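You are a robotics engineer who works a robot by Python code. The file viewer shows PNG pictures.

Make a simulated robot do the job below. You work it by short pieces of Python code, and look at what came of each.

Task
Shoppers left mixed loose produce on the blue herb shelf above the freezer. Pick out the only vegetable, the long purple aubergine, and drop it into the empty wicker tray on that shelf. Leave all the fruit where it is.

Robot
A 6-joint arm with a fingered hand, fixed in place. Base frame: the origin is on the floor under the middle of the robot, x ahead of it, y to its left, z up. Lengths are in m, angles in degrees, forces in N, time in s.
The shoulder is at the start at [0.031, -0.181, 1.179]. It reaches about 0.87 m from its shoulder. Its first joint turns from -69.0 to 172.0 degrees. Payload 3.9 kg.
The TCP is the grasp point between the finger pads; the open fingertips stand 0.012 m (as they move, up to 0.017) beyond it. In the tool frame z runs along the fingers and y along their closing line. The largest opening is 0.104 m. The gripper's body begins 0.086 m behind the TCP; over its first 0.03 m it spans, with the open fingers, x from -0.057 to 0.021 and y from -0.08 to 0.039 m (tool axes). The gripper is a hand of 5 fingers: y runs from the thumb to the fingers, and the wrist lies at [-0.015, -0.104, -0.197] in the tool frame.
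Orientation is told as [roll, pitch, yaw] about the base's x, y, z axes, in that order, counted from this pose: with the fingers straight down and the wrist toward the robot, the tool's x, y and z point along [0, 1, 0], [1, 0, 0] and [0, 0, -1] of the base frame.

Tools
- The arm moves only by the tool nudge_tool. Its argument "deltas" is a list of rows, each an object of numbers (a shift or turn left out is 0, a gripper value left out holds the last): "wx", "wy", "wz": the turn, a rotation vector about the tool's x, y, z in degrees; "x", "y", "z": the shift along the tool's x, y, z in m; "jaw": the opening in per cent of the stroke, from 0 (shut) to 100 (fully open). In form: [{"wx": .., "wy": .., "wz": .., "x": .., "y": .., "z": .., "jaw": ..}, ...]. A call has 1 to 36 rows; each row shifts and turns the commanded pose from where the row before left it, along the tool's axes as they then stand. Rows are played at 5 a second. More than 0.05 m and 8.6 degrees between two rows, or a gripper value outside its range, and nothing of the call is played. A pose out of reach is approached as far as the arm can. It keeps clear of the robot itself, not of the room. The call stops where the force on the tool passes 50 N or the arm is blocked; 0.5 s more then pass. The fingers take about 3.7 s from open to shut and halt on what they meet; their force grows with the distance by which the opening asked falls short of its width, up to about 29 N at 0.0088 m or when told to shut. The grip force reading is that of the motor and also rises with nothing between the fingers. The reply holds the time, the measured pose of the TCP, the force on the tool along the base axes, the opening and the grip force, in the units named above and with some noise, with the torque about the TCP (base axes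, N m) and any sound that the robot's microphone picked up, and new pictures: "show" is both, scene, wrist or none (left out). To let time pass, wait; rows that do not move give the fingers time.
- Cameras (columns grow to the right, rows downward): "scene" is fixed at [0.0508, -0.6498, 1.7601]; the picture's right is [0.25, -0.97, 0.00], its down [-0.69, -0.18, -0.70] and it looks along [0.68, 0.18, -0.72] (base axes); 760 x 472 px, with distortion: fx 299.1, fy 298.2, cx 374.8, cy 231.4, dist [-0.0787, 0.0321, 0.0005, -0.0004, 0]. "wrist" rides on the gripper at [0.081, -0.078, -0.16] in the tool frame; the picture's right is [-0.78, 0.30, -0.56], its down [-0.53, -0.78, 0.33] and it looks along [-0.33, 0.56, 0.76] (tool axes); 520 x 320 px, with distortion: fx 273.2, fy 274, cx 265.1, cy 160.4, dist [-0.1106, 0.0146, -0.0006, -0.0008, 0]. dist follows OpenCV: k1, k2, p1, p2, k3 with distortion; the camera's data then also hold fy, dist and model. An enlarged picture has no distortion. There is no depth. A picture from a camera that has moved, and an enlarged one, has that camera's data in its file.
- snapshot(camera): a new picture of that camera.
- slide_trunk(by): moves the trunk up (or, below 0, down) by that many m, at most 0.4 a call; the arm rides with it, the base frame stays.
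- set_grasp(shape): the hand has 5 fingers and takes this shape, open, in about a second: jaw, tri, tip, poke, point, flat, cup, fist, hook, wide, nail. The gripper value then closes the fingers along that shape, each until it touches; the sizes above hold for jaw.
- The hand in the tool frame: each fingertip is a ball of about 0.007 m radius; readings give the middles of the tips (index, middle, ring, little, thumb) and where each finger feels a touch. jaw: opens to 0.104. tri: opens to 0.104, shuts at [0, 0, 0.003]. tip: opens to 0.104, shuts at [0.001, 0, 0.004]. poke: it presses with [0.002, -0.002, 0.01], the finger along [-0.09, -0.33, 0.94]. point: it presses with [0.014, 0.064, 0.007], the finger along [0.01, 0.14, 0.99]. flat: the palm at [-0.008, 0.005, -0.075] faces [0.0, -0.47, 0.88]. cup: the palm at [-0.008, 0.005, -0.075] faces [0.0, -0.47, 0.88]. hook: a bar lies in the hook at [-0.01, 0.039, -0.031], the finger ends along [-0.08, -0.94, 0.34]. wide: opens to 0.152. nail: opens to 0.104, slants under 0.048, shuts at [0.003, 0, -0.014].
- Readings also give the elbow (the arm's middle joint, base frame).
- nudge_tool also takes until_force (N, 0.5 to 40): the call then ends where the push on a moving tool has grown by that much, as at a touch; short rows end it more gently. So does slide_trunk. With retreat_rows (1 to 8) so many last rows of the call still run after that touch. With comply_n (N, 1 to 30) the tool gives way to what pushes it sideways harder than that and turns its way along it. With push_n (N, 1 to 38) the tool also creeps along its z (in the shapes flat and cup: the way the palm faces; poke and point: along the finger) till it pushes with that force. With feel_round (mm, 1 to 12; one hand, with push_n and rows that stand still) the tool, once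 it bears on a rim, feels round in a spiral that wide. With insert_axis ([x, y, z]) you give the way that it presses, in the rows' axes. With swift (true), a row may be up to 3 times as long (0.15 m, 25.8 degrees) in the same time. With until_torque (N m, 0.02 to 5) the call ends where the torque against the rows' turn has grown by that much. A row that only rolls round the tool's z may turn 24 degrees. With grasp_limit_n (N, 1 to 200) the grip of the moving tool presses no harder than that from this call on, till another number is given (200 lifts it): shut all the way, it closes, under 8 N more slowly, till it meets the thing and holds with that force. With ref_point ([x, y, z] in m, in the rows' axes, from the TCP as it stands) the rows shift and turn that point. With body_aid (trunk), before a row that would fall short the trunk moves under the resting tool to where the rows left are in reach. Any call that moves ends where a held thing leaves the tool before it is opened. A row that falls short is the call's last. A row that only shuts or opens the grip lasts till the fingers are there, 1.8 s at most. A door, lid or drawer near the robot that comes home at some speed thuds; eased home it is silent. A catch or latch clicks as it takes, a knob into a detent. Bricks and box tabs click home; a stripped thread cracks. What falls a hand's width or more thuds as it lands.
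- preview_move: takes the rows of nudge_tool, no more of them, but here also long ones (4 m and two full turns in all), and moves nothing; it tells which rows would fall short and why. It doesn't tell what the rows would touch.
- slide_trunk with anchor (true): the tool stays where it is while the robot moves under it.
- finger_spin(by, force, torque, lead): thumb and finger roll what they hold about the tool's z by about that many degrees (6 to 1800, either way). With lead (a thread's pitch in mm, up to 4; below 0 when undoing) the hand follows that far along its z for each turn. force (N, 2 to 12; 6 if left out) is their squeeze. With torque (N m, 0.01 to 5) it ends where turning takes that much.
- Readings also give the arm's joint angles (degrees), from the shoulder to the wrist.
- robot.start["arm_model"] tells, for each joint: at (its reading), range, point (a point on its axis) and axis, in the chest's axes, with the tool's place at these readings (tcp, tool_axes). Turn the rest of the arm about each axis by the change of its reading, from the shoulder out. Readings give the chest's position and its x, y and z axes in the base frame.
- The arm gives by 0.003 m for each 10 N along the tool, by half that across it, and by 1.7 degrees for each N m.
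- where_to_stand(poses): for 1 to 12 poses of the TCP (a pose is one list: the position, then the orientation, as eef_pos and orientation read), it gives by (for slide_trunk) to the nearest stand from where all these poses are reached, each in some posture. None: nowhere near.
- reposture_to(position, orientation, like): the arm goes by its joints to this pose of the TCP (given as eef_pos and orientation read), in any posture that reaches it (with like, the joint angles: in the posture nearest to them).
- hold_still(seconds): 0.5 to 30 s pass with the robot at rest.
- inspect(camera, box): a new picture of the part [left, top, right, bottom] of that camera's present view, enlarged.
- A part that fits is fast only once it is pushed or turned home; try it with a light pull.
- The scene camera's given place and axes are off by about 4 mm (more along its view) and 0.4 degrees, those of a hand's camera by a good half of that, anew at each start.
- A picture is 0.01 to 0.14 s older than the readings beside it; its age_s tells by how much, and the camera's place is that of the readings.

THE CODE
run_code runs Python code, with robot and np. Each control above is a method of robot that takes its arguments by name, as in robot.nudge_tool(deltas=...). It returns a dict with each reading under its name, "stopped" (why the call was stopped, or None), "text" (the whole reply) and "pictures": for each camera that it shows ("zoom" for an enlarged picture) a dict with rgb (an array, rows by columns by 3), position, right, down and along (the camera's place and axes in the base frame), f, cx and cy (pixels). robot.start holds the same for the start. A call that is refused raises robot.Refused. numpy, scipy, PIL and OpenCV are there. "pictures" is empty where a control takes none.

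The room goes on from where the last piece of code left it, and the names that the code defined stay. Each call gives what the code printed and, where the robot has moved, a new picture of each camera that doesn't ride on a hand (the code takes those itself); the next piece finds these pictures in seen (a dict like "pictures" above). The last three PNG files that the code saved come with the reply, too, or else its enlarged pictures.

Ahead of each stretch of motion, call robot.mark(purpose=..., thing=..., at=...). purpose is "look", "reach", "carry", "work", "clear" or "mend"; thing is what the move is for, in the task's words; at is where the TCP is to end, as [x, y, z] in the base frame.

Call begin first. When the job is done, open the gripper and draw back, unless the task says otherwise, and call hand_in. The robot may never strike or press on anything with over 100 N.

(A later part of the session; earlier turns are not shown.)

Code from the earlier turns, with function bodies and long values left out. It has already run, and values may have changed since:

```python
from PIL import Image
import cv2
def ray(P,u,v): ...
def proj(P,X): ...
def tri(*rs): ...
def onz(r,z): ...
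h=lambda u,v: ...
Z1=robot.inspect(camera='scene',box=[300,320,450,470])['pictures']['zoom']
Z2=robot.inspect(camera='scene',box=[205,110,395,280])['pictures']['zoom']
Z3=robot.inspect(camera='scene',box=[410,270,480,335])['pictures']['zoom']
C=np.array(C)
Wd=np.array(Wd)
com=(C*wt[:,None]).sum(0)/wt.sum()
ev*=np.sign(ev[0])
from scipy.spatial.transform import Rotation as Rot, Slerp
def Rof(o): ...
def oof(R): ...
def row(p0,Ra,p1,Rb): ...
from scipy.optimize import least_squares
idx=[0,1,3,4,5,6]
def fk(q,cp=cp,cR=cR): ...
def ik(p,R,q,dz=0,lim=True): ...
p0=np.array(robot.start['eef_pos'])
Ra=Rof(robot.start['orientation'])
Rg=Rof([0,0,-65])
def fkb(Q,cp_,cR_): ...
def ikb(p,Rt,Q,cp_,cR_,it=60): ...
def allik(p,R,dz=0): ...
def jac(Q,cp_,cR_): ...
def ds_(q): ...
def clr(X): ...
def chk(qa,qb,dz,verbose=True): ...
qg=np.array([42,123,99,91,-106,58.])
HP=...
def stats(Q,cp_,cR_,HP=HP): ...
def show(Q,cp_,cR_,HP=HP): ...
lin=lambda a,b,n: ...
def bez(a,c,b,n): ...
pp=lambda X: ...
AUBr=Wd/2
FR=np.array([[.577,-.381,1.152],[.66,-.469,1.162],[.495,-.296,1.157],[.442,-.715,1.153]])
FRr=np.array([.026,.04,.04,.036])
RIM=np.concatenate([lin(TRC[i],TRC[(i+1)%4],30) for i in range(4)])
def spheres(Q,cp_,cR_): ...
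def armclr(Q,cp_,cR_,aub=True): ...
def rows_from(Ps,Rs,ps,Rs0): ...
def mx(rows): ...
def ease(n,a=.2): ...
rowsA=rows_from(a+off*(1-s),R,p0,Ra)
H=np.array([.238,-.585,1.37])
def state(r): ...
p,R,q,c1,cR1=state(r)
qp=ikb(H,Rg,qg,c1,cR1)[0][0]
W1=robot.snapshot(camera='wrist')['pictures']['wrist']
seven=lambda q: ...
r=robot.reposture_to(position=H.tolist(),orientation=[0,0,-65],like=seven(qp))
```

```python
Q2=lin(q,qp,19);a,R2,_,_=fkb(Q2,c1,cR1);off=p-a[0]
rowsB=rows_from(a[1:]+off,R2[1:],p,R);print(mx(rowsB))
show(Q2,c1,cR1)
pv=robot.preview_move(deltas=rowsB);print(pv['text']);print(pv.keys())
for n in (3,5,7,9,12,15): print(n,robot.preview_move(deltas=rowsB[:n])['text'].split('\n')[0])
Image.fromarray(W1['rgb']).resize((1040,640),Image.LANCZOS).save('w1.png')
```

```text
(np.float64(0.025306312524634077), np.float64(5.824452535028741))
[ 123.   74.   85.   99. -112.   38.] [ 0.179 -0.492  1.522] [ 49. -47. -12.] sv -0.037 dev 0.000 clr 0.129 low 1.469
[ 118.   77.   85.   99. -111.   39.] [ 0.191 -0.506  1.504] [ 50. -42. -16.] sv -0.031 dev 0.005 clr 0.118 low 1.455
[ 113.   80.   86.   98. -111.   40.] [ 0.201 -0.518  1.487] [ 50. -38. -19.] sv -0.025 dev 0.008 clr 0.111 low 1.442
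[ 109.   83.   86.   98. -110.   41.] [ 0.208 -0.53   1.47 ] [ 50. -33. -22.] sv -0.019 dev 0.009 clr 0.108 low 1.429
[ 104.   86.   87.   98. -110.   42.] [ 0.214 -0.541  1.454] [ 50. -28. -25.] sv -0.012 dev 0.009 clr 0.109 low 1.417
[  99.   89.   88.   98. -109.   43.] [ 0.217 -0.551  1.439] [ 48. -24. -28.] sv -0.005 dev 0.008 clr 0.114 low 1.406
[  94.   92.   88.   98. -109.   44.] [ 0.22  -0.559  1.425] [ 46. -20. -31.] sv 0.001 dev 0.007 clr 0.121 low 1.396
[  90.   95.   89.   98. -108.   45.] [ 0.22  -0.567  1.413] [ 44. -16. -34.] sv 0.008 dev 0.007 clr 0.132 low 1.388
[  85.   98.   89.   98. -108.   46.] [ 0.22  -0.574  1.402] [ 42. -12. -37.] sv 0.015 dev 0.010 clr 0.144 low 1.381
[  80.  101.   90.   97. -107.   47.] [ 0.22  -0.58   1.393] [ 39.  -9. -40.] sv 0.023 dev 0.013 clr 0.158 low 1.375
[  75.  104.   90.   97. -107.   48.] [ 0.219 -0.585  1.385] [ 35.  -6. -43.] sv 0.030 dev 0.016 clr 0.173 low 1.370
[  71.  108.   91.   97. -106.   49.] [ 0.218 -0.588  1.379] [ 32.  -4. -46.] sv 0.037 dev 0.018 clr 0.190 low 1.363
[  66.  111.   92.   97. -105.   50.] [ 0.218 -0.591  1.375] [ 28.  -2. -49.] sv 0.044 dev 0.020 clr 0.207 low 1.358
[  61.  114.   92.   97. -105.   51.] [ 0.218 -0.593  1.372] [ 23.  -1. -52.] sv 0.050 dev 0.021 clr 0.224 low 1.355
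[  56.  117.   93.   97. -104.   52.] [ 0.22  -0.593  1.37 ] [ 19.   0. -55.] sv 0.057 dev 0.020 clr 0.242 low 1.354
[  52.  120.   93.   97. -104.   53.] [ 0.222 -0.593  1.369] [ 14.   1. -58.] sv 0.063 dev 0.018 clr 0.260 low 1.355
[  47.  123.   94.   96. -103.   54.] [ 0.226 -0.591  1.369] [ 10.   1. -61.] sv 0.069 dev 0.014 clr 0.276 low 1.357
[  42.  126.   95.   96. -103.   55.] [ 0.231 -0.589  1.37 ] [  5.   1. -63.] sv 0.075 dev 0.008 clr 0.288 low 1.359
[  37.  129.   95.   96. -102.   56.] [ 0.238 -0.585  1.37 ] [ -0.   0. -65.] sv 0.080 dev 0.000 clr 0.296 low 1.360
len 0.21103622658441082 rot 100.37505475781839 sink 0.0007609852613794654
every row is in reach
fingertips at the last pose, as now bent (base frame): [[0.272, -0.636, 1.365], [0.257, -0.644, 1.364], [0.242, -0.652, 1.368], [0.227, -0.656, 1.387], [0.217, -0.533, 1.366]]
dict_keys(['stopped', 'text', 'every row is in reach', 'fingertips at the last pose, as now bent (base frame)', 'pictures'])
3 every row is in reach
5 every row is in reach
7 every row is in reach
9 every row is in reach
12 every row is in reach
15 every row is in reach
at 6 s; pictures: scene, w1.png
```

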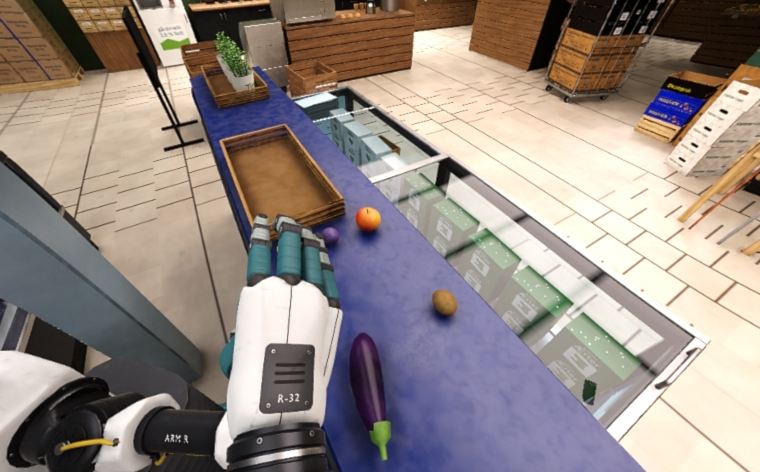

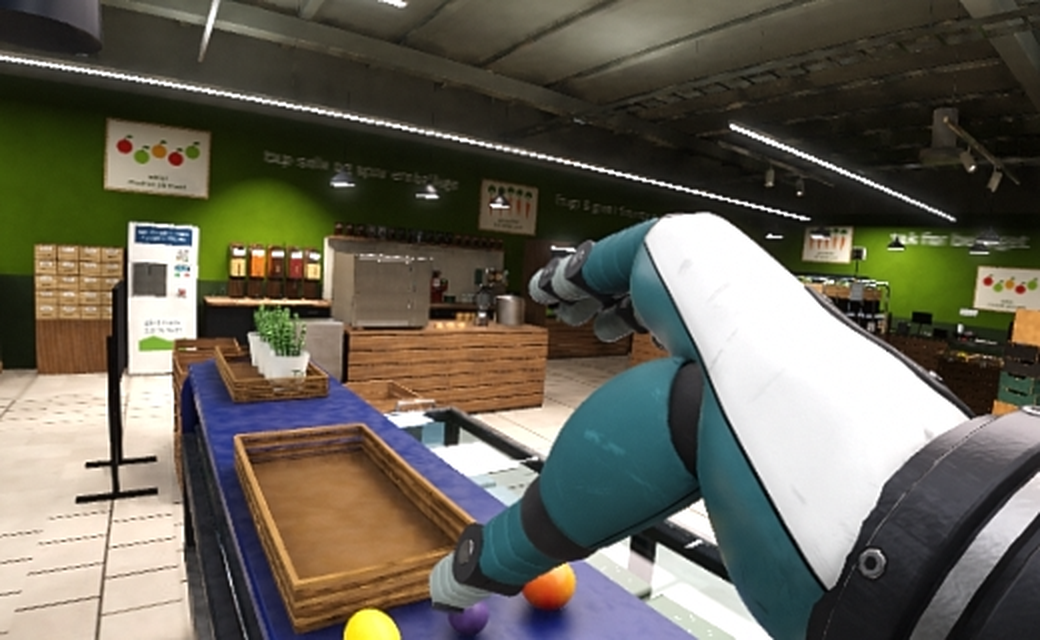

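```python
for n,a_,b_ in [('nearL top',(259,336),(296,587)),('nearL bot',(275,379),(303,637)),('farL',(160,86),(234,437)),('farR',(346,43),(362,424)),('apple',(570,306),(547,583))]:
    print(n,tri(ray(Z2,*a_),ray(W1,*h(*b_))))
qq=Q2[3].copy()
for i in range(4,15):
    qq,e=ikb(a[i],R2[i],qq-[0,6,0,0,0,0],c1,cR1,200);qq=qq[0]
    print(i,Q2[i].round(0),armclr(Q2[i],c1,cR1),'other',qq.round(0),e,armclr(qq,c1,cR1))
```

```text
nearL top (array([ 0.505, -0.197,  1.197]), [np.float64(0.0006), np.float64(0.0006)])
nearL bot (array([ 0.496, -0.207,  1.144]), [np.float64(0.0031), np.float64(0.0031)])
farL (array([0.929, 0.217, 1.187]), [np.float64(0.0015), np.float64(0.0015)])
farR (array([1.132, 0.029, 1.182]), [np.float64(0.0041), np.float64(0.0041)])
apple (array([ 0.668, -0.467,  1.154]), [np.float64(0.0024), np.float64(0.0024)])
4 [ 104.   86.   87.   98. -110.   42.] [0.051] other [ 104.   86.   87.   98. -110.   42.] [0.] [0.051]
5 [  99.   89.   88.   98. -109.   43.] [0.042] other [  99.   89.   88.   98. -109.   43.] [0.] [0.042]
6 [  94.   92.   88.   98. -109.   44.] [0.037] other [  96.   90.   88.   96. -110.   44.] [0.] [0.038]
7 [  90.   95.   89.   98. -108.   45.] [0.036] other [ 100.   86.   89.   89. -118.   45.] [0.] [0.043]
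8 [  85.   98.   89.   98. -108.   46.] [0.039] other [ 103.   81.   89.   80. -126.   46.] [0.] [0.05]
9 [  80.  101.   90.   97. -107.   47.] [0.046] other [ 106.   76.   89.   71. -133.   44.] [0.] [0.055]
10 [  75.  104.   90.   97. -107.   48.] [0.056] other [ 109.   71.   89.   59. -139.   39.] [0.] [0.058]
11 [  71.  108.   91.   97. -106.   49.] [0.068] other [ 112.   66.   87.   44. -144.   32.] [0.] [0.064]
12 [  66.  111.   92.   97. -105.   50.] [0.081] other [ 114.   60.   85.   27. -147.   21.] [0.] [0.075]
13 [  61.  114.   92.   97. -105.   51.] [0.096] other [ 116.   56.   82.   11. -146.   11.] [0.] [0.083]
14 [  56.  117.   93.   97. -104.   52.] [0.112] other [ 116.   53.   79.   -2. -145.    3.] [0.] [0.088]
at 6 s; pictures: none, as the robot has not moved
```

```python
robot.mark(purpose='reach',thing='aubergine',at=[.238,-.585,1.152])
r=robot.nudge_tool(deltas=rowsB,show='wrist');print(r['text'])
p,R,q,c1,cR1=state(r)
W2=robot.snapshot(camera='wrist')['pictures']['wrist']
im=cv2.resize(W2['rgb'],None,fx=2,fy=2,interpolation=cv2.INTER_CUBIC)
for u in proj(W2,C): cv2.circle(im,tuple(int(v) for v in u*2+.5),2,(255,255,0),-1)
Image.fromarray(im).save('w2.png')
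```

```text
time: 10.0
eef_pos: [0.2426, -0.5866, 1.3666]
orientation: [0.1, 0.3, -64.7]
force: [0.0, 1.0, 0.3]
ft_torque: [0.01, 0.02, 0.02]
gripper_width: 0.1037
grip_force: 0.1
shape: jaw
fingertips: [[0.0055, 0.0577, 0.0038], [-0.011, 0.0584, 0.0034], [-0.0289, 0.059, -0.0003], [-0.0428, 0.0567, -0.02], [-0.0001, -0.0589, 0.0011]]
joint angles: [37.1, 129.1, 0.0, 94.9, 96.3, -101.9, 56.2]
elbow: [-0.0585, -0.4395, 1.3696]
joints allow a turn about the tool's z of: [40.0, -100.0]
trunk travel left (down, up): [-0.286, 0.172]
chest position: [-0.0088, -0.005, 1.1822]
chest axes: [[0.9969, 0.0003, -0.0782], [0.0, 1.0, 0.0039], [0.0782, -0.0039, 0.9969]]
at 10 s; pictures: scene, w2.png
```

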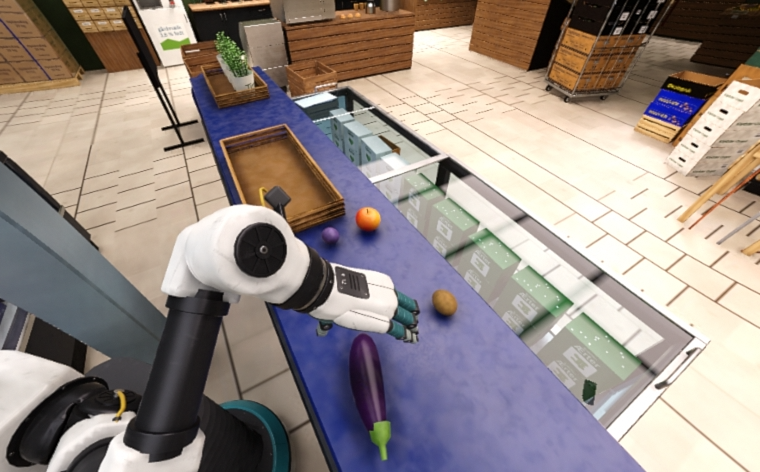

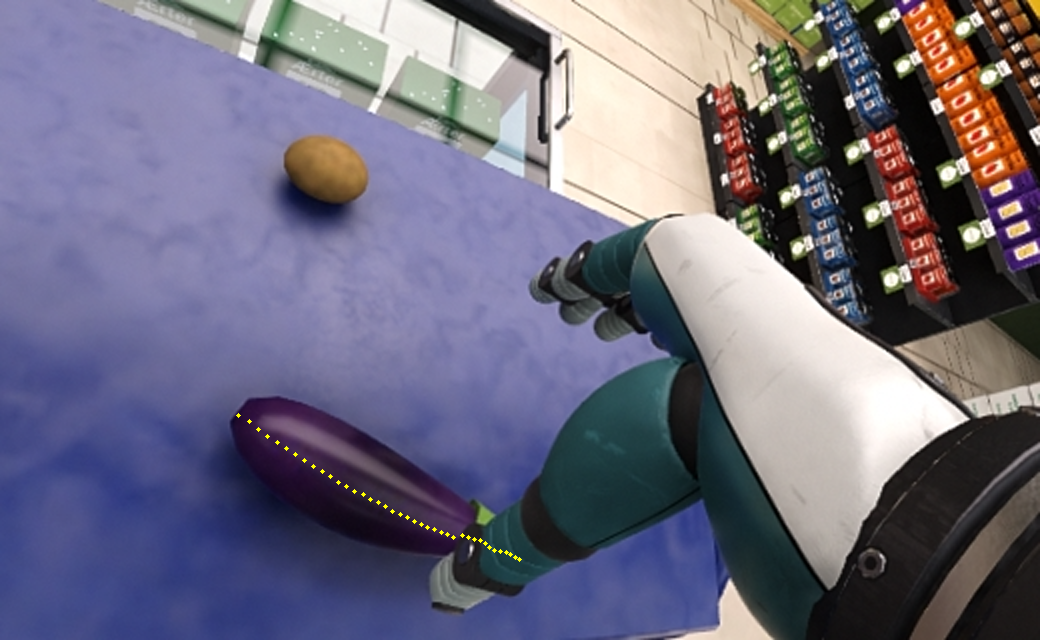

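```python
print('kiwi',tri(ray(Z3,375,234),ray(W2,*h(326,169))))
robot.mark(purpose='reach',thing='aubergine',at=[.238,-.587,1.152])
r=robot.slide_trunk(by=-.14);print(r['text'])
p,R,q,c1,cR1=state(r);print(armclr(q,c1,cR1))
W3=robot.snapshot(camera='wrist')['pictures']['wrist']
im=cv2.resize(W3['rgb'],None,fx=2,fy=2,interpolation=cv2.INTER_CUBIC)
for u in proj(W3,C): cv2.circle(im,tuple(int(v) for v in u*2+.5),2,(255,255,0),-1)
Image.fromarray(im).save('w3.png')
```

```text
kiwi (array([ 0.451, -0.717,  1.143]), [np.float64(0.002), np.float64(0.002)])
time: 12.2
eef_pos: [0.2412, -0.5844, 1.2281]
orientation: [-0.1, 0.1, -64.7]
force: [0.5, -0.4, -0.4]
ft_torque: [-0.01, -0.01, -0.01]
gripper_width: 0.1037
grip_force: 0.1
shape: jaw
fingertips: [[0.0055, 0.0577, 0.0038], [-0.011, 0.0584, 0.0034], [-0.0289, 0.059, -0.0003], [-0.0428, 0.0567, -0.02], [-0.0001, -0.0589, 0.0011]]
joint angles: [53.7, 128.9, 0.0, 95.1, 95.5, -107.6, 52.5]
elbow: [-0.0332, -0.4401, 1.2029]
trunk travel left (down, up): [-0.146, 0.312]
chest position: [0.0364, -0.0035, 1.0341]
chest axes: [[0.9684, 0.0009, -0.2494], [0.0001, 1.0, 0.0038], [0.2494, -0.0037, 0.9684]]
[0.067]
at 13 s; pictures: scene, w3.png
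```

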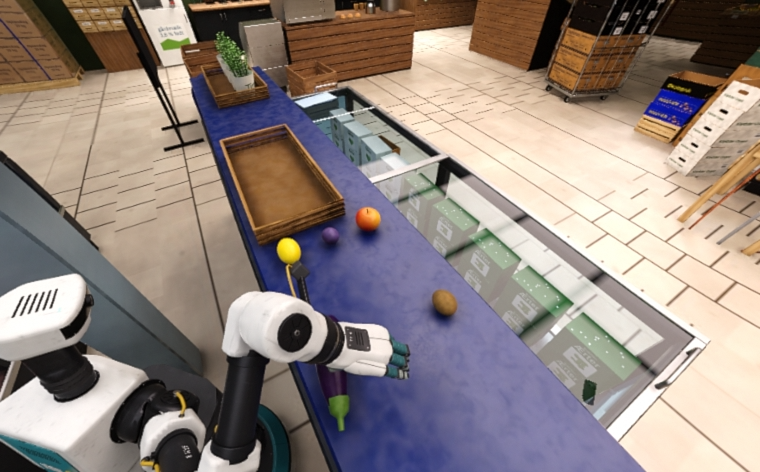

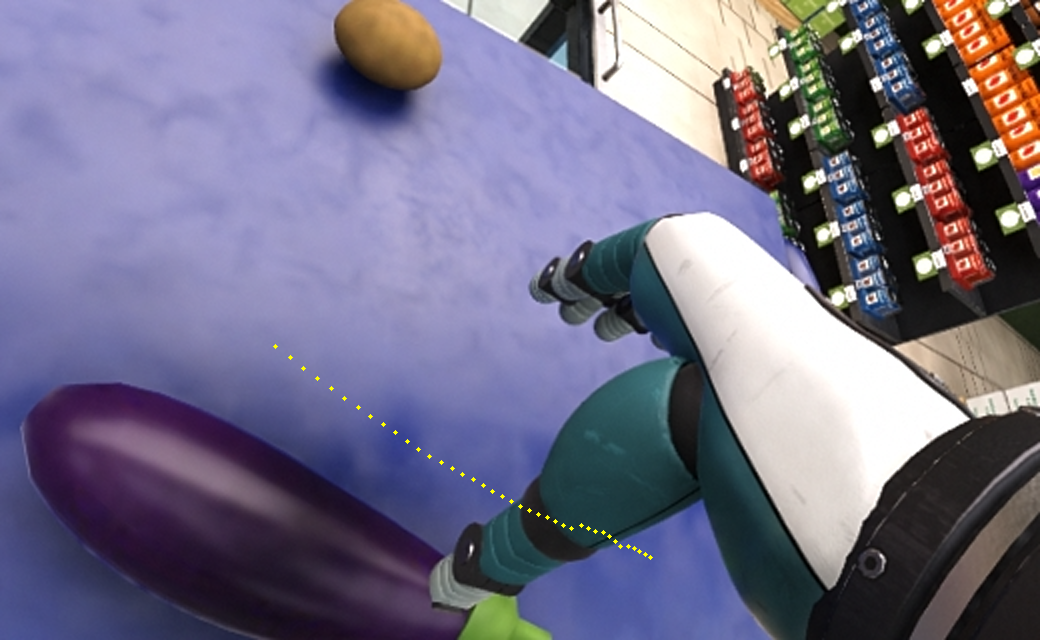

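```python
Sa=seen['scene']
rr=robot.inspect(camera='scene',box=[260,290,430,450]);Z4=rr['pictures']['zoom']
W4=robot.snapshot(camera='wrist')['pictures']['wrist']
Image.fromarray(Z4['rgb']).save('z4.png')
Image.fromarray(W4['rgb']).resize((1040,640),Image.LANCZOS).save('w4.png')
```

```text
at 13 s; pictures: z4.png, w4.png
```

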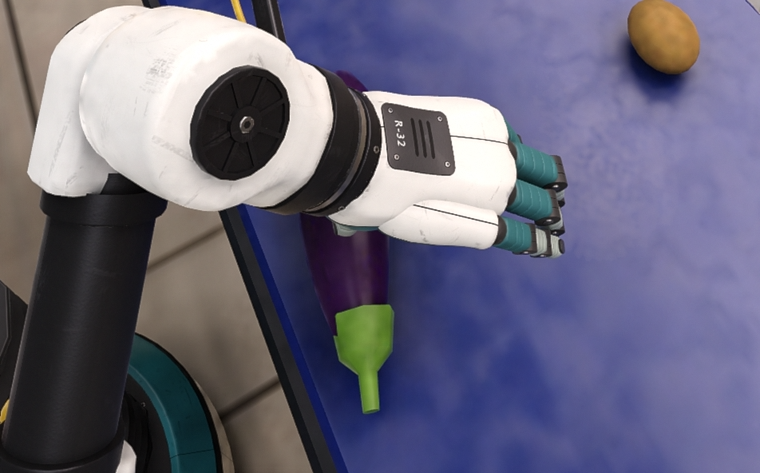

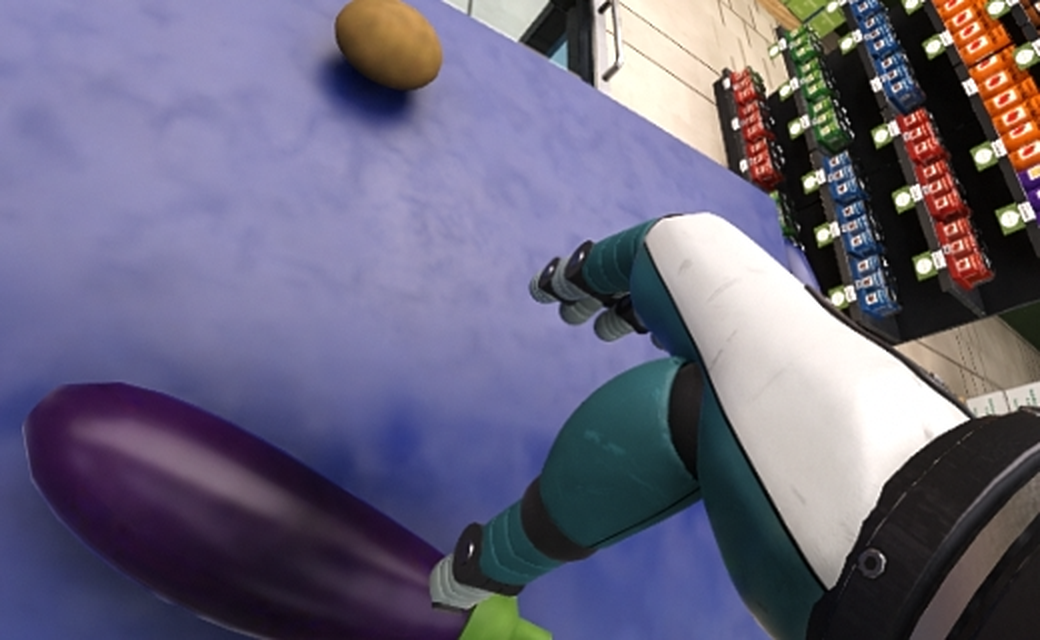

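```python
# body model: spheres along the axis, from the first scene picture
sel=slice(1,28)
sb=(C[sel]-com)@ev;lat=np.array([-ev[1],ev[0],0]);lb=np.polyval(np.polyfit(sb,(C[sel]-com)@lat,2),sb);rb=Wd[sel]/2*0.99
def model(x):
    e=np.array([np.cos(x[3]),np.sin(x[3]),0]);l=np.array([-e[1],e[0],0])
    return x[:3]+sb[:,None]*e+lb[:,None]*l+np.outer(sb,[0,0,x[4]])
def surf(x):
    e=np.array([np.cos(x[3]),np.sin(x[3]),0]);l=np.array([-e[1],e[0],0]);t=np.linspace(0,2*np.pi,24,endpoint=False)
    M=model(x);S=(M[:,None]+rb[:,None,None]*(np.cos(t)[:,None]*l+np.sin(t)[:,None]*np.array([0,0,1.]))).reshape(-1,3)
    return np.r_[S,[M[0]+e*.008]]
def resid(x,P,px):
    hull=cv2.convexHull(proj(P,surf(x)).astype(np.float32));dpt=(x[:3]-P['position'])@P['along']
    return np.array([cv2.pointPolygonTest(hull,(float(u),float(v)),True) for u,v in px])*dpt/P['f']*1000
pw4=[h(*p_) for p_ in [(23,432),(32,482),(60,388),(120,383),(200,410),(280,452),(360,503),(420,537),(65,528),(130,580),(200,618)]]
pz4=[(345,70),(302,222),(308,262),(318,300),(388,245),(388,285)]
pw2=[h(*p_) for p_ in [(231,424),(246,399),(280,398),(330,415),(390,450),(450,488),(245,462),(290,505),(350,537),(410,552)]]
pz1=[(344,39),(308,82),(382,82),(302,142),(396,142),(310,202),(404,202),(322,262),(410,262)]
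f=lambda x:np.r_[resid(x[:5],W2,pw2),resid(x[:5],Z1,pz1)]
ro=least_squares(f,np.r_[com,np.radians(24.7),0],diff_step=None,x_scale=[.01,.01,.01,.1,.1],jac='3-point') 
from scipy.optimize import minimize
ro=minimize(lambda y:(f(np.r_[com,np.radians(24.7),0]+y*[.01,.01,.01,.1,.1])**2).sum(),np.zeros(5),method='Powell');xo=np.r_[com,np.radians(24.7),0]+ro.x*[.01,.01,.01,.1,.1]
print('old',xo,np.degrees(xo[3]),f(xo))
g=lambda x:np.r_[resid(x,W4,pw4),resid(x,Z4,pz4)]
xi=np.array([.26,-.505,1.155,np.radians(22),0])
rn=minimize(lambda y:(g(xi+y*[.01,.01,.01,.1,.1])**2).sum(),np.zeros(5),method='Powell');xn=xi+rn.x*[.01,.01,.01,.1,.1]
print('new',xn,np.degrees(xn[3]),g(xn))
for n,pz in (('tip',(345,70)),('stem',(371,411))): print(n,onz(ray(Z4,*pz),1.155))
for n,pz in (('tip',(344,39)),('stem',(408,437))): print(n,onz(ray(Z1,*pz),1.155))
print('kiwi',tri(ray(Z3,375,234),ray(W2,*h(326,169)),ray(W4,*h(388,42))),tri(ray(W2,*h(326,169)),ray(W4,*h(388,42))))
```

```text
old [ 0.234 -0.588  1.17   0.417 -0.169] 23.91366432637896 [ 0.264 -1.537  0.303 -0.566  0.141  1.044  1.78   1.272  0.285  3.858  1.22  -0.608  3.261 -0.687  1.282  0.129  0.811 -0.983  0.411]
new [ 0.254 -0.509  1.164  0.429 -0.054] 24.608218617854988 [-1.408 -0.456 -0.123  0.661 -0.128 -0.759  0.28  -0.504 -0.035  1.221  0.882  0.655 -0.299 -0.622 -1.573 -0.166 -0.873]
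tip [ 0.346 -0.473  1.155]
stem [ 0.137 -0.568  1.155]
tip [ 0.322 -0.553  1.155]
stem [ 0.115 -0.649  1.155]
kiwi (array([ 0.449, -0.716,  1.147]), [np.float64(0.0028), np.float64(0.0018), np.float64(0.0016)]) (array([ 0.448, -0.713,  1.152]), [np.float64(0.0008), np.float64(0.0008)])
at 13 s; pictures: none, as the robot has not moved
```

```python
shift=np.array([.0235,.080,0]);AUB=C+shift;comn=com+shift
def chest(d):
    # d: trunk travel from the start
    t=d/-.14
    return np.array([-.0088+.0452*t,-.004,1.1822-.1481*t]),Rot.from_euler('xy',[0.2,4.48+9.96*t],degrees=True).as_matrix()
Gn=np.array([.260,-.506,1.152])
for d in (-.14,-.18,-.22,-.25,-.28):
    c_,R_=chest(d)
    for pitch in (0,8,15):
        for roll in (-15,-8,0):
            qq,e=ikb(Gn,Rof([roll,pitch,-65]),q,c_,R_,100)
            if e[0]<1e-3 and qq[0,4]>-118: print(d,[roll,pitch],qq[0].round(0),ds_(qq),armclr(qq,c_,R_))
```

```text
-0.14 [-15, 0] [  53.  126.  121.   96. -116.   69.] [0.068] [0.051]
-0.14 [-8, 0] [  59.  121.  121.   95. -118.   72.] [0.058] [0.038]
-0.14 [-15, 8] [  49.  129.  114.  103. -114.   66.] [0.08] [0.059]
-0.14 [-8, 8] [  54.  125.  114.  103. -115.   69.] [0.071] [0.048]
-0.14 [0, 8] [  61.  118.  114.  102. -118.   73.] [0.057] [0.032]
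-0.14 [-15, 15] [  45.  130.  108.  109. -114.   62.] [0.087] [0.062]
-0.14 [-8, 15] [  50.  127.  108.  109. -115.   66.] [0.079] [0.052]
-0.14 [0, 15] [  57.  122.  108.  108. -116.   71.] [0.066] [0.039]
-0.18 [-15, 0] [  52.  137.  113.  102. -110.   63.] [0.096] [0.081]
-0.18 [-8, 0] [  57.  134.  113.  103. -109.   65.] [0.09] [0.078]
-0.18 [0, 0] [  62.  130.  114.  103. -109.   69.] [0.081] [0.07]
-0.18 [-15, 8] [  48.  138.  106.  109. -111.   58.] [0.104] [0.081]
-0.18 [-8, 8] [  52.  136.  106.  109. -110.   62.] [0.098] [0.078]
-0.18 [0, 8] [  58.  132.  106.  110. -110.   66.] [0.09] [0.072]
-0.18 [-15, 15] [  45.  139.  100.  114. -112.   55.] [0.106] [0.078]
-0.18 [-8, 15] [  48.  136.  100.  115. -112.   59.] [0.101] [0.074]
-0.18 [0, 15] [  54.  133.  100.  115. -111.   63.] [0.094] [0.07]
-0.22 [-15, 0] [  52.  145.  105.  107. -107.   55.] [0.112] [0.081]
-0.22 [-8, 0] [  56.  143.  104.  108. -106.   58.] [0.108] [0.083]
-0.22 [0, 0] [  60.  140.  105.  109. -104.   61.] [0.103] [0.083]
-0.22 [-15, 8] [  48.  145.   97.  113. -110.   51.] [0.111] [0.081]
-0.22 [-8, 8] [  51.  144.   97.  114. -108.   54.] [0.108] [0.083]
-0.22 [0, 8] [  55.  141.   97.  115. -107.   58.] [0.104] [0.083]
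-0.22 [-15, 15] [  44.  145.   90.  117. -113.   47.] [0.108] [0.081]
-0.22 [-8, 15] [  47.  144.   90.  119. -111.   51.] [0.105] [0.083]
-0.22 [0, 15] [  51.  142.   90.  120. -110.   56.] [0.101] [0.083]
-0.25 [-15, 0] [  52.  149.   97.  110. -106.   49.] [0.113] [0.081]
-0.25 [-8, 0] [  55.  148.   97.  111. -105.   52.] [0.11] [0.083]
-0.25 [0, 0] [  59.  146.   97.  113. -103.   56.] [0.106] [0.083]
-0.25 [-15, 8] [  47.  149.   89.  115. -110.   45.] [0.108] [0.081]
-0.25 [-8, 8] [  50.  148.   89.  117. -109.   48.] [0.105] [0.083]
-0.25 [0, 8] [  54.  146.   89.  119. -107.   52.] [0.103] [0.083]
-0.25 [-15, 15] [  43.  149.   82.  119. -114.   41.] [0.102] [0.081]
-0.25 [-8, 15] [  46.  148.   81.  121. -113.   45.] [0.099] [0.083]
-0.25 [0, 15] [  49.  146.   81.  123. -111.   50.] [0.097] [0.083]
-0.28 [-15, 0] [  51.  153.   89.  112. -107.   43.] [0.107] [0.081]
-0.28 [-8, 0] [  54.  152.   88.  114. -105.   46.] [0.105] [0.083]
-0.28 [0, 0] [  57.  151.   88.  116. -103.   50.] [0.102] [0.083]
-0.28 [-15, 8] [  46.  153.   81.  116. -111.   39.] [0.1] [0.081]
-0.28 [-8, 8] [  48.  152.   80.  119. -110.   42.] [0.097] [0.083]
-0.28 [0, 8] [  52.  151.   79.  121. -108.   46.] [0.095] [0.083]
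-0.28 [-15, 15] [  41.  152.   73.  120. -116.   35.] [0.091] [0.078]
-0.28 [-8, 15] [  44.  151.   72.  122. -115.   38.] [0.088] [0.081]
-0.28 [0, 15] [  47.  150.   71.  125. -113.   43.] [0.086] [0.083]
at 13 s; pictures: none, as the robot has not moved
```

```python
def line_rows(p,R,p1,R1,n,**k):
    s=ease(n,.3);sl=Slerp([0,1],Rot.from_matrix([R,R1]))
    rows=rows_from(p+(np.array(p1)-p)*s[:,None],sl(np.clip(s,0,1)).as_matrix(),p,R)
    return rows
rows=line_rows(p,R,[.260,-.507,1.214],Rof([0,0,-65.3]),6)
t=robot.preview_move(deltas=rows)['text'];print(t)
if 'every row' in t:
    robot.mark(purpose='reach',thing='aubergine',at=[.260,-.507,1.151])
    r=robot.nudge_tool(deltas=rows);print(r['text'])
    p,R,q,c1,cR1=state(r)
    W5=robot.snapshot(camera='wrist')['pictures']['wrist']
    im=cv2.resize(W5['rgb'],None,fx=2,fy=2,interpolation=cv2.INTER_CUBIC)
    cv2.polylines(im,[(cv2.convexHull(proj(W5,surf(xn)).astype(np.float32))*2+.5).astype(np.int32)],True,(255,255,0),1)
    Image.fromarray(im).save('w5.png')
```

```text
every row is in reach
fingertips at the last pose, as now bent (base frame): [[0.291, -0.559, 1.211], [0.276, -0.567, 1.21], [0.26, -0.574, 1.214], [0.246, -0.579, 1.233], [0.236, -0.455, 1.212]]
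time: 14.8
eef_pos: [0.2609, -0.5088, 1.2153]
orientation: [0.1, 0.2, -65.2]
force: [0.5, -0.2, 0.1]
ft_torque: [0.02, -0.03, -0.02]
gripper_width: 0.1037
grip_force: 0.0
shape: jaw
fingertips: [[0.0055, 0.0577, 0.0038], [-0.011, 0.0584, 0.0034], [-0.0289, 0.059, -0.0003], [-0.0428, 0.0567, -0.02], [-0.0001, -0.0589, 0.0011]]
joint angles: [54.1, 136.1, 0.0, 108.4, 106.2, -104.0, 66.1]
elbow: [-0.0539, -0.4097, 1.2278]
joints allow a turn about the tool's z of: [30.0, -120.0]
trunk travel left (down, up): [-0.146, 0.312]
chest position: [0.0369, -0.0033, 1.034]
chest axes: [[0.9683, 0.0009, -0.2499], [0.0, 1.0, 0.0036], [0.2499, -0.0035, 0.9683]]
at 15 s; pictures: scene, w5.png
```

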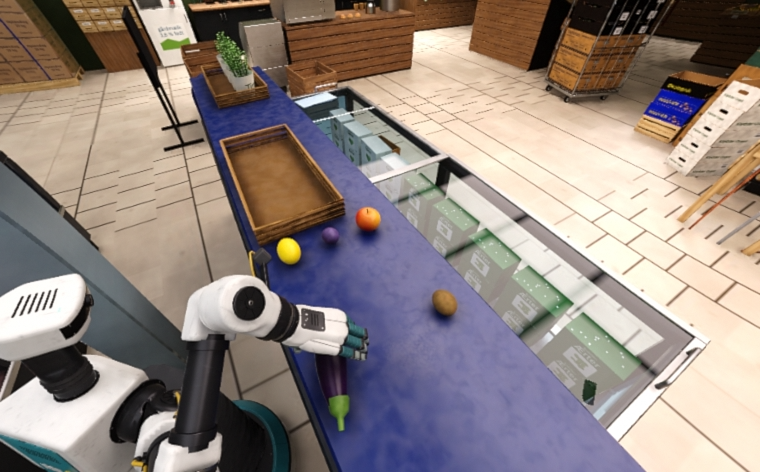

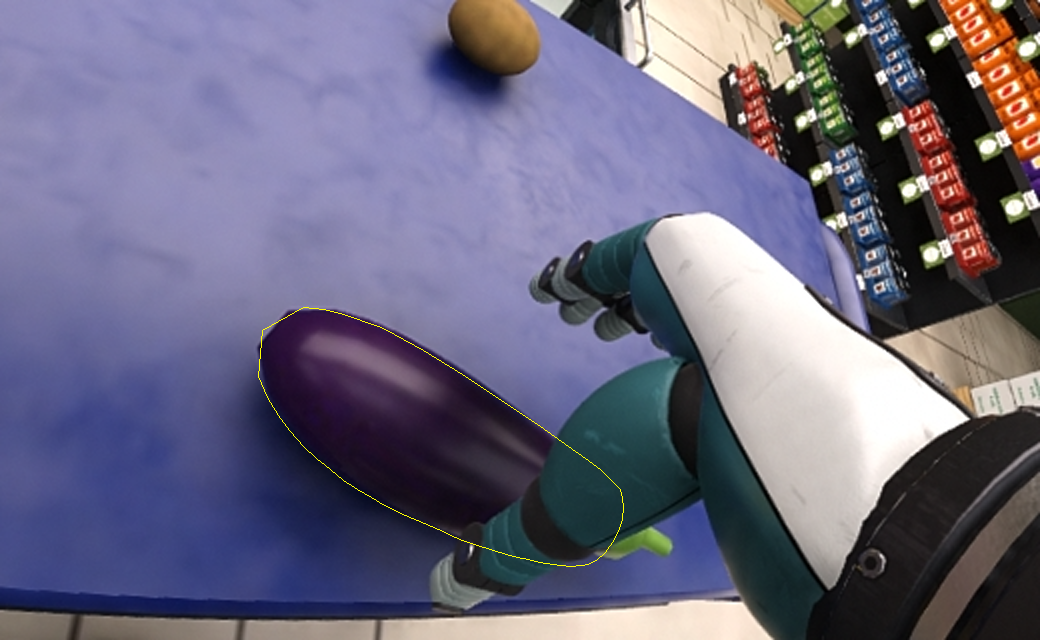

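```python
robot.mark(purpose='reach',thing='aubergine',at=[.260,-.508,1.153])
r=robot.slide_trunk(by=-.062,until_force=6);print(r['text'])
p,R,q,c1,cR1=state(r)
W6=robot.snapshot(camera='wrist')['pictures']['wrist']
im=cv2.resize(W6['rgb'],None,fx=2,fy=2,interpolation=cv2.INTER_CUBIC)
cv2.polylines(im,[(cv2.convexHull(proj(W6,surf(xn)).astype(np.float32))*2+.5).astype(np.int32)],True,(255,255,0),1)
Image.fromarray(im).save('w6.png')
```

```text
time: 19.1
eef_pos: [0.2617, -0.5093, 1.153]
orientation: [0.1, 0.2, -65.2]
force: [-0.4, 0.5, 0.0]
ft_torque: [-0.01, 0.0, 0.02]
gripper_width: 0.1037
grip_force: 0.1
shape: jaw
fingertips: [[0.0055, 0.0577, 0.0038], [-0.011, 0.0584, 0.0034], [-0.0289, 0.059, -0.0003], [-0.0428, 0.0567, -0.02], [-0.0001, -0.0589, 0.0011]]
joint angles: [63.0, 137.4, 0.0, 107.0, 107.2, -106.4, 63.1]
elbow: [-0.0406, -0.4069, 1.151]
trunk travel left (down, up): [-0.084, 0.374]
chest position: [0.0649, -0.0033, 0.9625]
chest axes: [[0.9358, 0.0013, -0.3526], [0.0, 1.0, 0.0036], [0.3526, -0.0034, 0.9358]]
at 19 s; pictures: scene, w6.png
```

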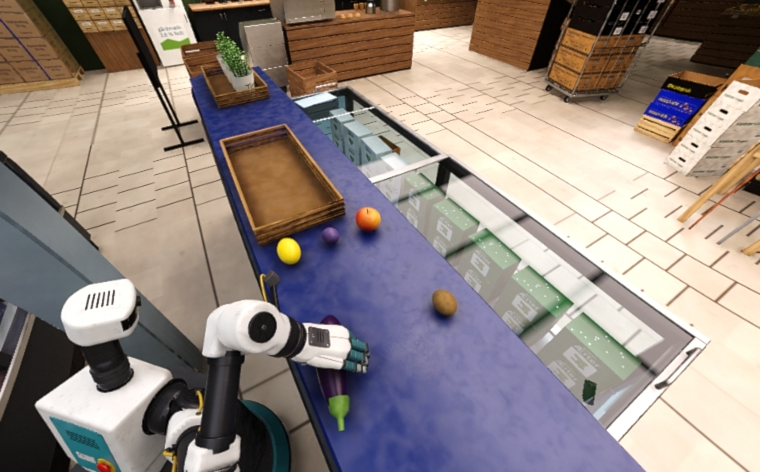

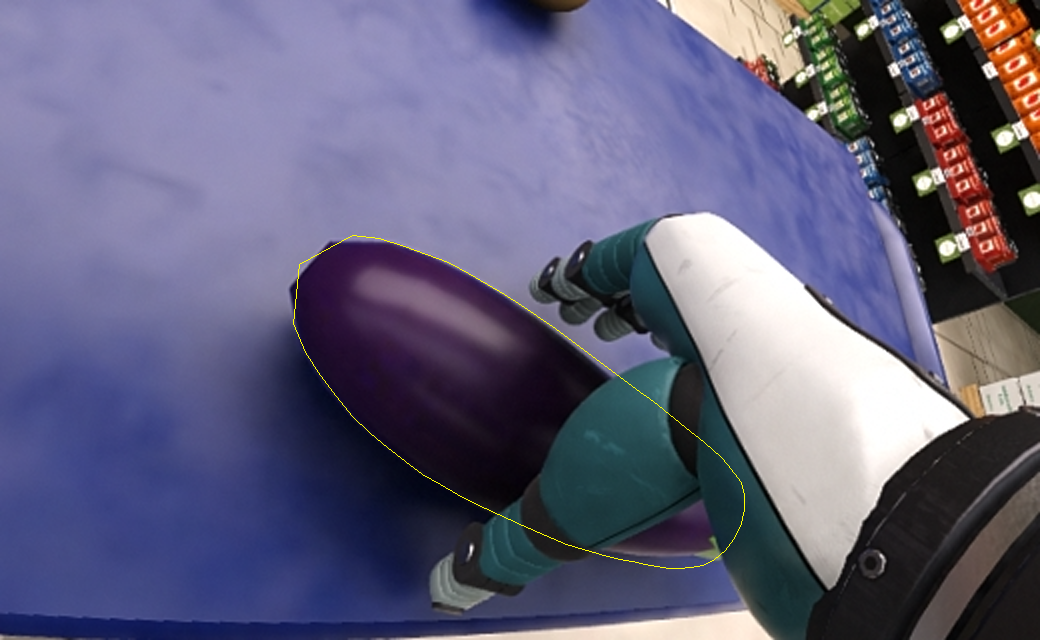

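```python
robot.mark(purpose='reach',thing='aubergine',at=[.261,-.508,1.151])
r=robot.nudge_tool(deltas=[dict(z=.002,y=-.0015,jaw=80),dict(jaw=0),{},{}],grasp_limit_n=18);print(r['text'])
p,R,q,c1,cR1=state(r)
W7=robot.snapshot(camera='wrist')['pictures']['wrist']
Image.fromarray(W7['rgb']).resize((1040,640),Image.LANCZOS).save('w7.png')
```

```text
time: 22.6
eef_pos: [0.2608, -0.5077, 1.1503]
orientation: [0.0, -0.2, -65.3]
force: [0.9, 0.1, 0.9]
mean force: [-0.46, 0.25, 0.07]
ft_torque: [0.03, 0.02, 0.02]
gripper_width: 0.0475
grip_force: 18.1
shape: jaw
fingertips: [[0.0059, 0.0302, 0.0042], [-0.0108, 0.0301, 0.0035], [-0.0279, 0.0271, -0.0012], [-0.0425, 0.0376, -0.0115], [0.0018, -0.0337, 0.0032]]
touch: [[0.0055, 0.0261, 0.0033], [-0.0109, 0.0248, 0.0041], [-0.0276, 0.0228, -0.0002], -, [0.0011, -0.0285, 0.004]]
joint angles: [63.7, 136.8, 0.0, 108.2, 106.7, -106.7, 63.8]
elbow: [-0.0443, -0.4074, 1.1483]
joints allow a turn about the tool's z of: [30.0, -110.0]
trunk travel left (down, up): [-0.084, 0.374]
chest position: [0.0649, -0.0034, 0.9625]
chest axes: [[0.9358, 0.0013, -0.3526], [0.0, 1.0, 0.0037], [0.3526, -0.0035, 0.9358]]
at 23 s; pictures: scene, w7.png
```

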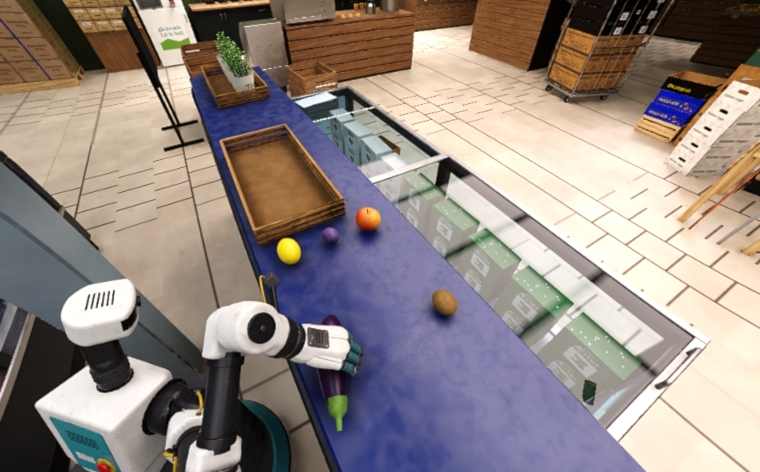

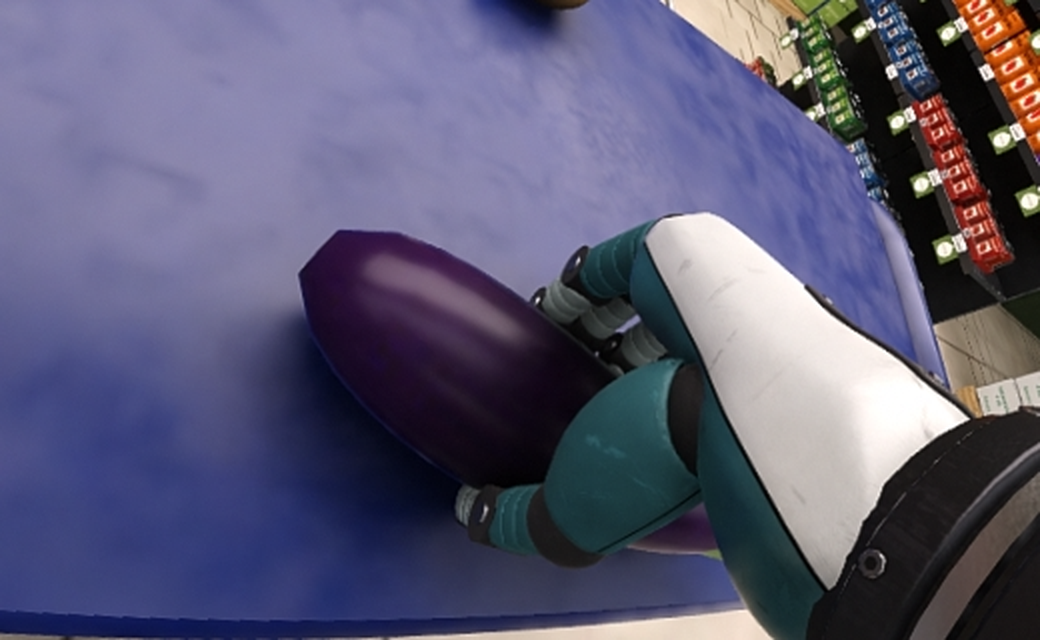

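```python
pg,Rgr,qgr=p.copy(),R.copy(),q.copy()
dd=[0,-.14,-.202];fx_=np.polyfit(dd,[-.0088,.0364,.0649],2);fz_=np.polyfit(dd,[1.1822,1.0341,.9625],2);fp_=np.polyfit(dd,[4.48,14.44,20.65],2)
def chest(d): return np.array([np.polyval(fx_,d),-.004,np.polyval(fz_,d)]),Rot.from_euler('xy',[0.2,np.polyval(fp_,d)],degrees=True).as_matrix()
AT=(AUB[::3]-pg)@Rgr;ATr=AUBr[::3];print(AT[[0,-1]])
tu=np.array([.718,.696,0]);tv=np.array([-.696,.718,0]);to=np.array([.597,-.2935,0])
def heldclr(Q,c_,R_):
    a,R,_,_=fkb(Q,c_,R_);S=a[:,None]+np.einsum('nij,kj->nki',R,np.r_[AT,HP]);r=np.r_[ATr,np.full(len(HP),.01)]
    O=np.r_[FR,RIM];Or=np.r_[FRr,np.zeros(len(RIM))]
    return (np.linalg.norm(S[:,:,None]-O,axis=3)-r[:,None]-Or).min((1,2)),(S[...,2]-r).min(1)
def bez3(a,b1,b2,b,s):
    s=np.asarray(s)[:,None];return (1-s)**3*a+3*s*(1-s)**2*b1+3*s*s*(1-s)*b2+s**3*b
def plan(qtop,c_,R_,yaw=-20):
    Tp=to+.17*tu+.01*tv+[0,0,1.28]
    qa_=ikb(Tp,Rof([0,-10,yaw]),[80,-8,60,-10,-103,10],c_,R_)[0][0]
    def cost(x):
        Q=bez3(qtop,x[:6],x[6:],qa_,np.linspace(0,1,20));s=stats(Q,c_,R_);hc,low=heldclr(Q,c_,R_)
        c=s['len']+.2*s['rot']+.2*np.radians(np.linalg.norm(np.diff(Q,axis=0),axis=1).sum())+3*(np.diff(s['a'],axis=0)**2).sum()+20*(np.radians(np.diff(Q,2,axis=0))**2).sum()
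        pen=10*max(0,.06-armclr(Q,c_,R_,False).min())**2+10*max(0,1.25-low.min())**2+(np.maximum(0,-110.5-Q[:,4])**2).sum()*1e-4
        return c+1000*pen
    x0=np.r_[qtop+(qa_-qtop)/3,qtop+(qa_-qtop)*2/3]
    o=minimize(lambda y:cost(y*50),x0/50,method='SLSQP',options=dict(maxiter=100,eps=1e-5));return o.x*50,qa_,o.fun
for d in (.04,.09):
    c_,R_=chest(d);qtop=ikb(pg+[0,0,.202+d],Rgr,qgr,c_,R_)[0][0]
    x,qa_,fv=plan(qtop,c_,R_);Q=bez3(qtop,x[:6],x[6:],qa_,np.linspace(0,1,13))
    print(d,fv);show(Q,c_,R_);print(armclr(Q,c_,R_,False),*heldclr(Q,c_,R_),sep='\n')
    qe=ikb(to+.17*tu+.01*tv+[0,0,1.155],Rof([0,-3,-20]),qa_,c_,R_)[0];print('end',qe,armclr(qe,c_,R_,False),heldclr(qe,c_,R_))
```

```text
[[ 0.088  0.003 -0.008]
 [-0.135  0.005 -0.008]]
0.04 2.2577414897631365
[ 33. 137. 108. 105. -97.  70.] [ 0.261 -0.508  1.392] [  0.  -0. -65.] sv 0.090 dev 0.000 clr 0.334 low 1.383
[ 49. 127. 108. 103. -99.  65.] [ 0.235 -0.518  1.408] [ 12.  -2. -58.] sv 0.072 dev 0.013 clr 0.321 low 1.397
[  61.  116.  107.   98. -102.   60.] [ 0.226 -0.529  1.419] [ 20.  -7. -51.] sv 0.051 dev 0.019 clr 0.268 low 1.403
[  72.  105.  105.   92. -105.   55.] [ 0.234 -0.541  1.43 ] [ 26. -13. -45.] sv 0.030 dev 0.031 clr 0.208 low 1.408
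[  80.   93.  102.   85. -107.   50.] [ 0.256 -0.551  1.441] [ 31. -18. -41.] sv 0.010 dev 0.053 clr 0.158 low 1.413
[  87.   82.   99.   76. -109.   44.] [ 0.294 -0.555  1.452] [ 35. -22. -38.] sv -0.011 dev 0.082 clr 0.128 low 1.420
[  91.   70.   94.   65. -110.   40.] [ 0.347 -0.551  1.46 ] [ 37. -24. -36.] sv -0.030 dev 0.114 clr 0.120 low 1.427
[  94.   57.   88.   54. -110.   35.] [ 0.412 -0.534  1.461] [ 38. -23. -34.] sv -0.048 dev 0.142 clr 0.126 low 1.428
[  96.   44.   81.   41. -110.   31.] [ 0.487 -0.498  1.451] [ 37. -20. -32.] sv -0.064 dev 0.159 clr 0.135 low 1.421
[  97.   31.   73.   27. -107.   28.] [ 0.564 -0.443  1.426] [ 33. -16. -30.] sv -0.077 dev 0.157 clr 0.141 low 1.400
[  96.   17.   64.   12. -104.   25.] [ 0.632 -0.367  1.385] [ 26. -12. -28.] sv -0.082 dev 0.130 clr 0.145 low 1.364
[ 95.   3.  54.  -5. -98.  23.] [ 0.684 -0.275  1.333] [ 15.  -9. -25.] sv -0.077 dev 0.077 clr 0.156 low 1.314
[ 93. -11.  43. -22. -91.  22.] [ 0.712 -0.168  1.28 ] [  0. -10. -20.] sv -0.064 dev 0.000 clr 0.186 low 1.259
len 0.7868788367891749 rot 103.0445086330129 sink 0.0
[0.263 0.203 0.143 0.094 0.064 0.059 0.068 0.078 0.085 0.091 0.093 0.084 0.095]
[0.266 0.286 0.296 0.296 0.294 0.27  0.239 0.216 0.212 0.199 0.14  0.1   0.08 ]
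[1.369 1.377 1.375 1.375 1.378 1.384 1.388 1.387 1.377 1.357 1.33  1.297 1.249]
end [[ 79.143 -10.655  50.089 -21.049 -90.411  22.375]] [0.049] (array([0.057]), array([1.132]))
0.09 1.9878317239664864
[ 30. 138. 106. 106. -95.  70.] [ 0.261 -0.508  1.442] [  0.  -0. -65.] sv 0.091 dev 0.000 clr 0.356 low 1.433
[ 42. 124. 107. 100. -98.  64.] [ 0.257 -0.527  1.431] [  8.  -0. -57.] sv 0.067 dev 0.020 clr 0.343 low 1.420
[  52.  110.  107.   93. -102.   59.] [ 0.272 -0.54   1.424] [ 15.  -3. -49.] sv 0.040 dev 0.039 clr 0.280 low 1.412
[  60.   97.  105.   84. -105.   54.] [ 0.301 -0.547  1.422] [ 20.  -7. -43.] sv 0.016 dev 0.059 clr 0.212 low 1.405
[  67.   84.  103.   75. -107.   49.] [ 0.34  -0.548  1.422] [ 24. -11. -39.] sv -0.006 dev 0.080 clr 0.163 low 1.401
[  73.   71.   99.   65. -109.   44.] [ 0.387 -0.54   1.423] [ 27. -14. -36.] sv -0.026 dev 0.102 clr 0.136 low 1.399
[  77.   59.   94.   54. -110.   39.] [ 0.44  -0.523  1.421] [ 29. -15. -34.] sv -0.044 dev 0.121 clr 0.126 low 1.396
[  80.   46.   89.   42. -110.   34.] [ 0.497 -0.494  1.413] [ 30. -14. -32.] sv -0.061 dev 0.133 clr 0.126 low 1.389
[  83.   35.   83.   30. -109.   31.] [ 0.554 -0.452  1.398] [ 28. -12. -31.] sv -0.077 dev 0.135 clr 0.129 low 1.376
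[  84.   23.   75.   17. -107.   27.] [ 0.607 -0.397  1.375] [ 25. -10. -30.] sv -0.089 dev 0.124 clr 0.134 low 1.356
[  85.   11.   67.    4. -103.   25.] [ 0.652 -0.331  1.345] [ 19.  -8. -28.] sv -0.093 dev 0.097 clr 0.144 low 1.328
[ 85.   0.  58. -10. -97.  23.] [ 0.688 -0.255  1.312] [ 11.  -8. -25.] sv -0.087 dev 0.056 clr 0.163 low 1.294
[ 84. -11.  48. -23. -89.  22.] [ 0.712 -0.168  1.28 ] [  0. -10. -20.] sv -0.074 dev 0.000 clr 0.194 low 1.260
len 0.7041606983479501 rot 82.65834772637625 sink 0.0
[0.314 0.231 0.156 0.1   0.07  0.06  0.061 0.067 0.075 0.086 0.086 0.08  0.102]
[0.304 0.288 0.27  0.254 0.241 0.213 0.192 0.19  0.189 0.142 0.114 0.085 0.08 ]
[1.419 1.405 1.387 1.377 1.371 1.366 1.361 1.352 1.338 1.322 1.303 1.283 1.25 ]
end [[ 72.56  -10.666  50.634 -21.674 -86.12   23.305]] [0.056] (array([0.057]), array([1.132]))
at 23 s; pictures: none, as the robot has not moved
```

```python
robot.mark(purpose='carry',thing='aubergine',at=[.261,-.508,1.45])
r=robot.slide_trunk(by=.30);print(r['text'])
p,R,q,c1,cR1=state(r)
W8=robot.snapshot(camera='wrist')['pictures']['wrist']
Image.fromarray(W8['rgb']).resize((1040,640),Image.LANCZOS).save('w8.png')
```

```text
time: 27.0
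eef_pos: [0.2578, -0.5081, 1.4483]
orientation: [0.4, -0.2, -65.3]
force: [-0.7, 0.4, -3.4]
ft_torque: [-0.01, 0.0, 0.02]
gripper_width: 0.0457
grip_force: 17.8
shape: jaw
fingertips: [[0.0055, 0.0302, 0.004], [-0.0108, 0.0301, 0.0035], [-0.0279, 0.0271, -0.0012], [-0.042, 0.0274, -0.0118], [0.0004, -0.0341, 0.0026]]
touch: [[0.0059, 0.0254, 0.0031], [-0.0095, 0.0242, 0.0045], [-0.027, 0.0224, 0.0007], -, [-0.0006, -0.0289, 0.0026]]
joint angles: [30.9, 137.1, 0.0, 108.0, 105.5, -95.6, 70.8]
elbow: [-0.0806, -0.4067, 1.5052]
trunk travel left (down, up): [-0.384, 0.074]
chest position: [-0.026, -0.0055, 1.2807]
chest axes: [[0.9999, 0.0001, -0.0151], [0.0, 1.0, 0.0041], [0.0151, -0.0041, 0.9999]]
at 27 s; pictures: scene, w8.png
```

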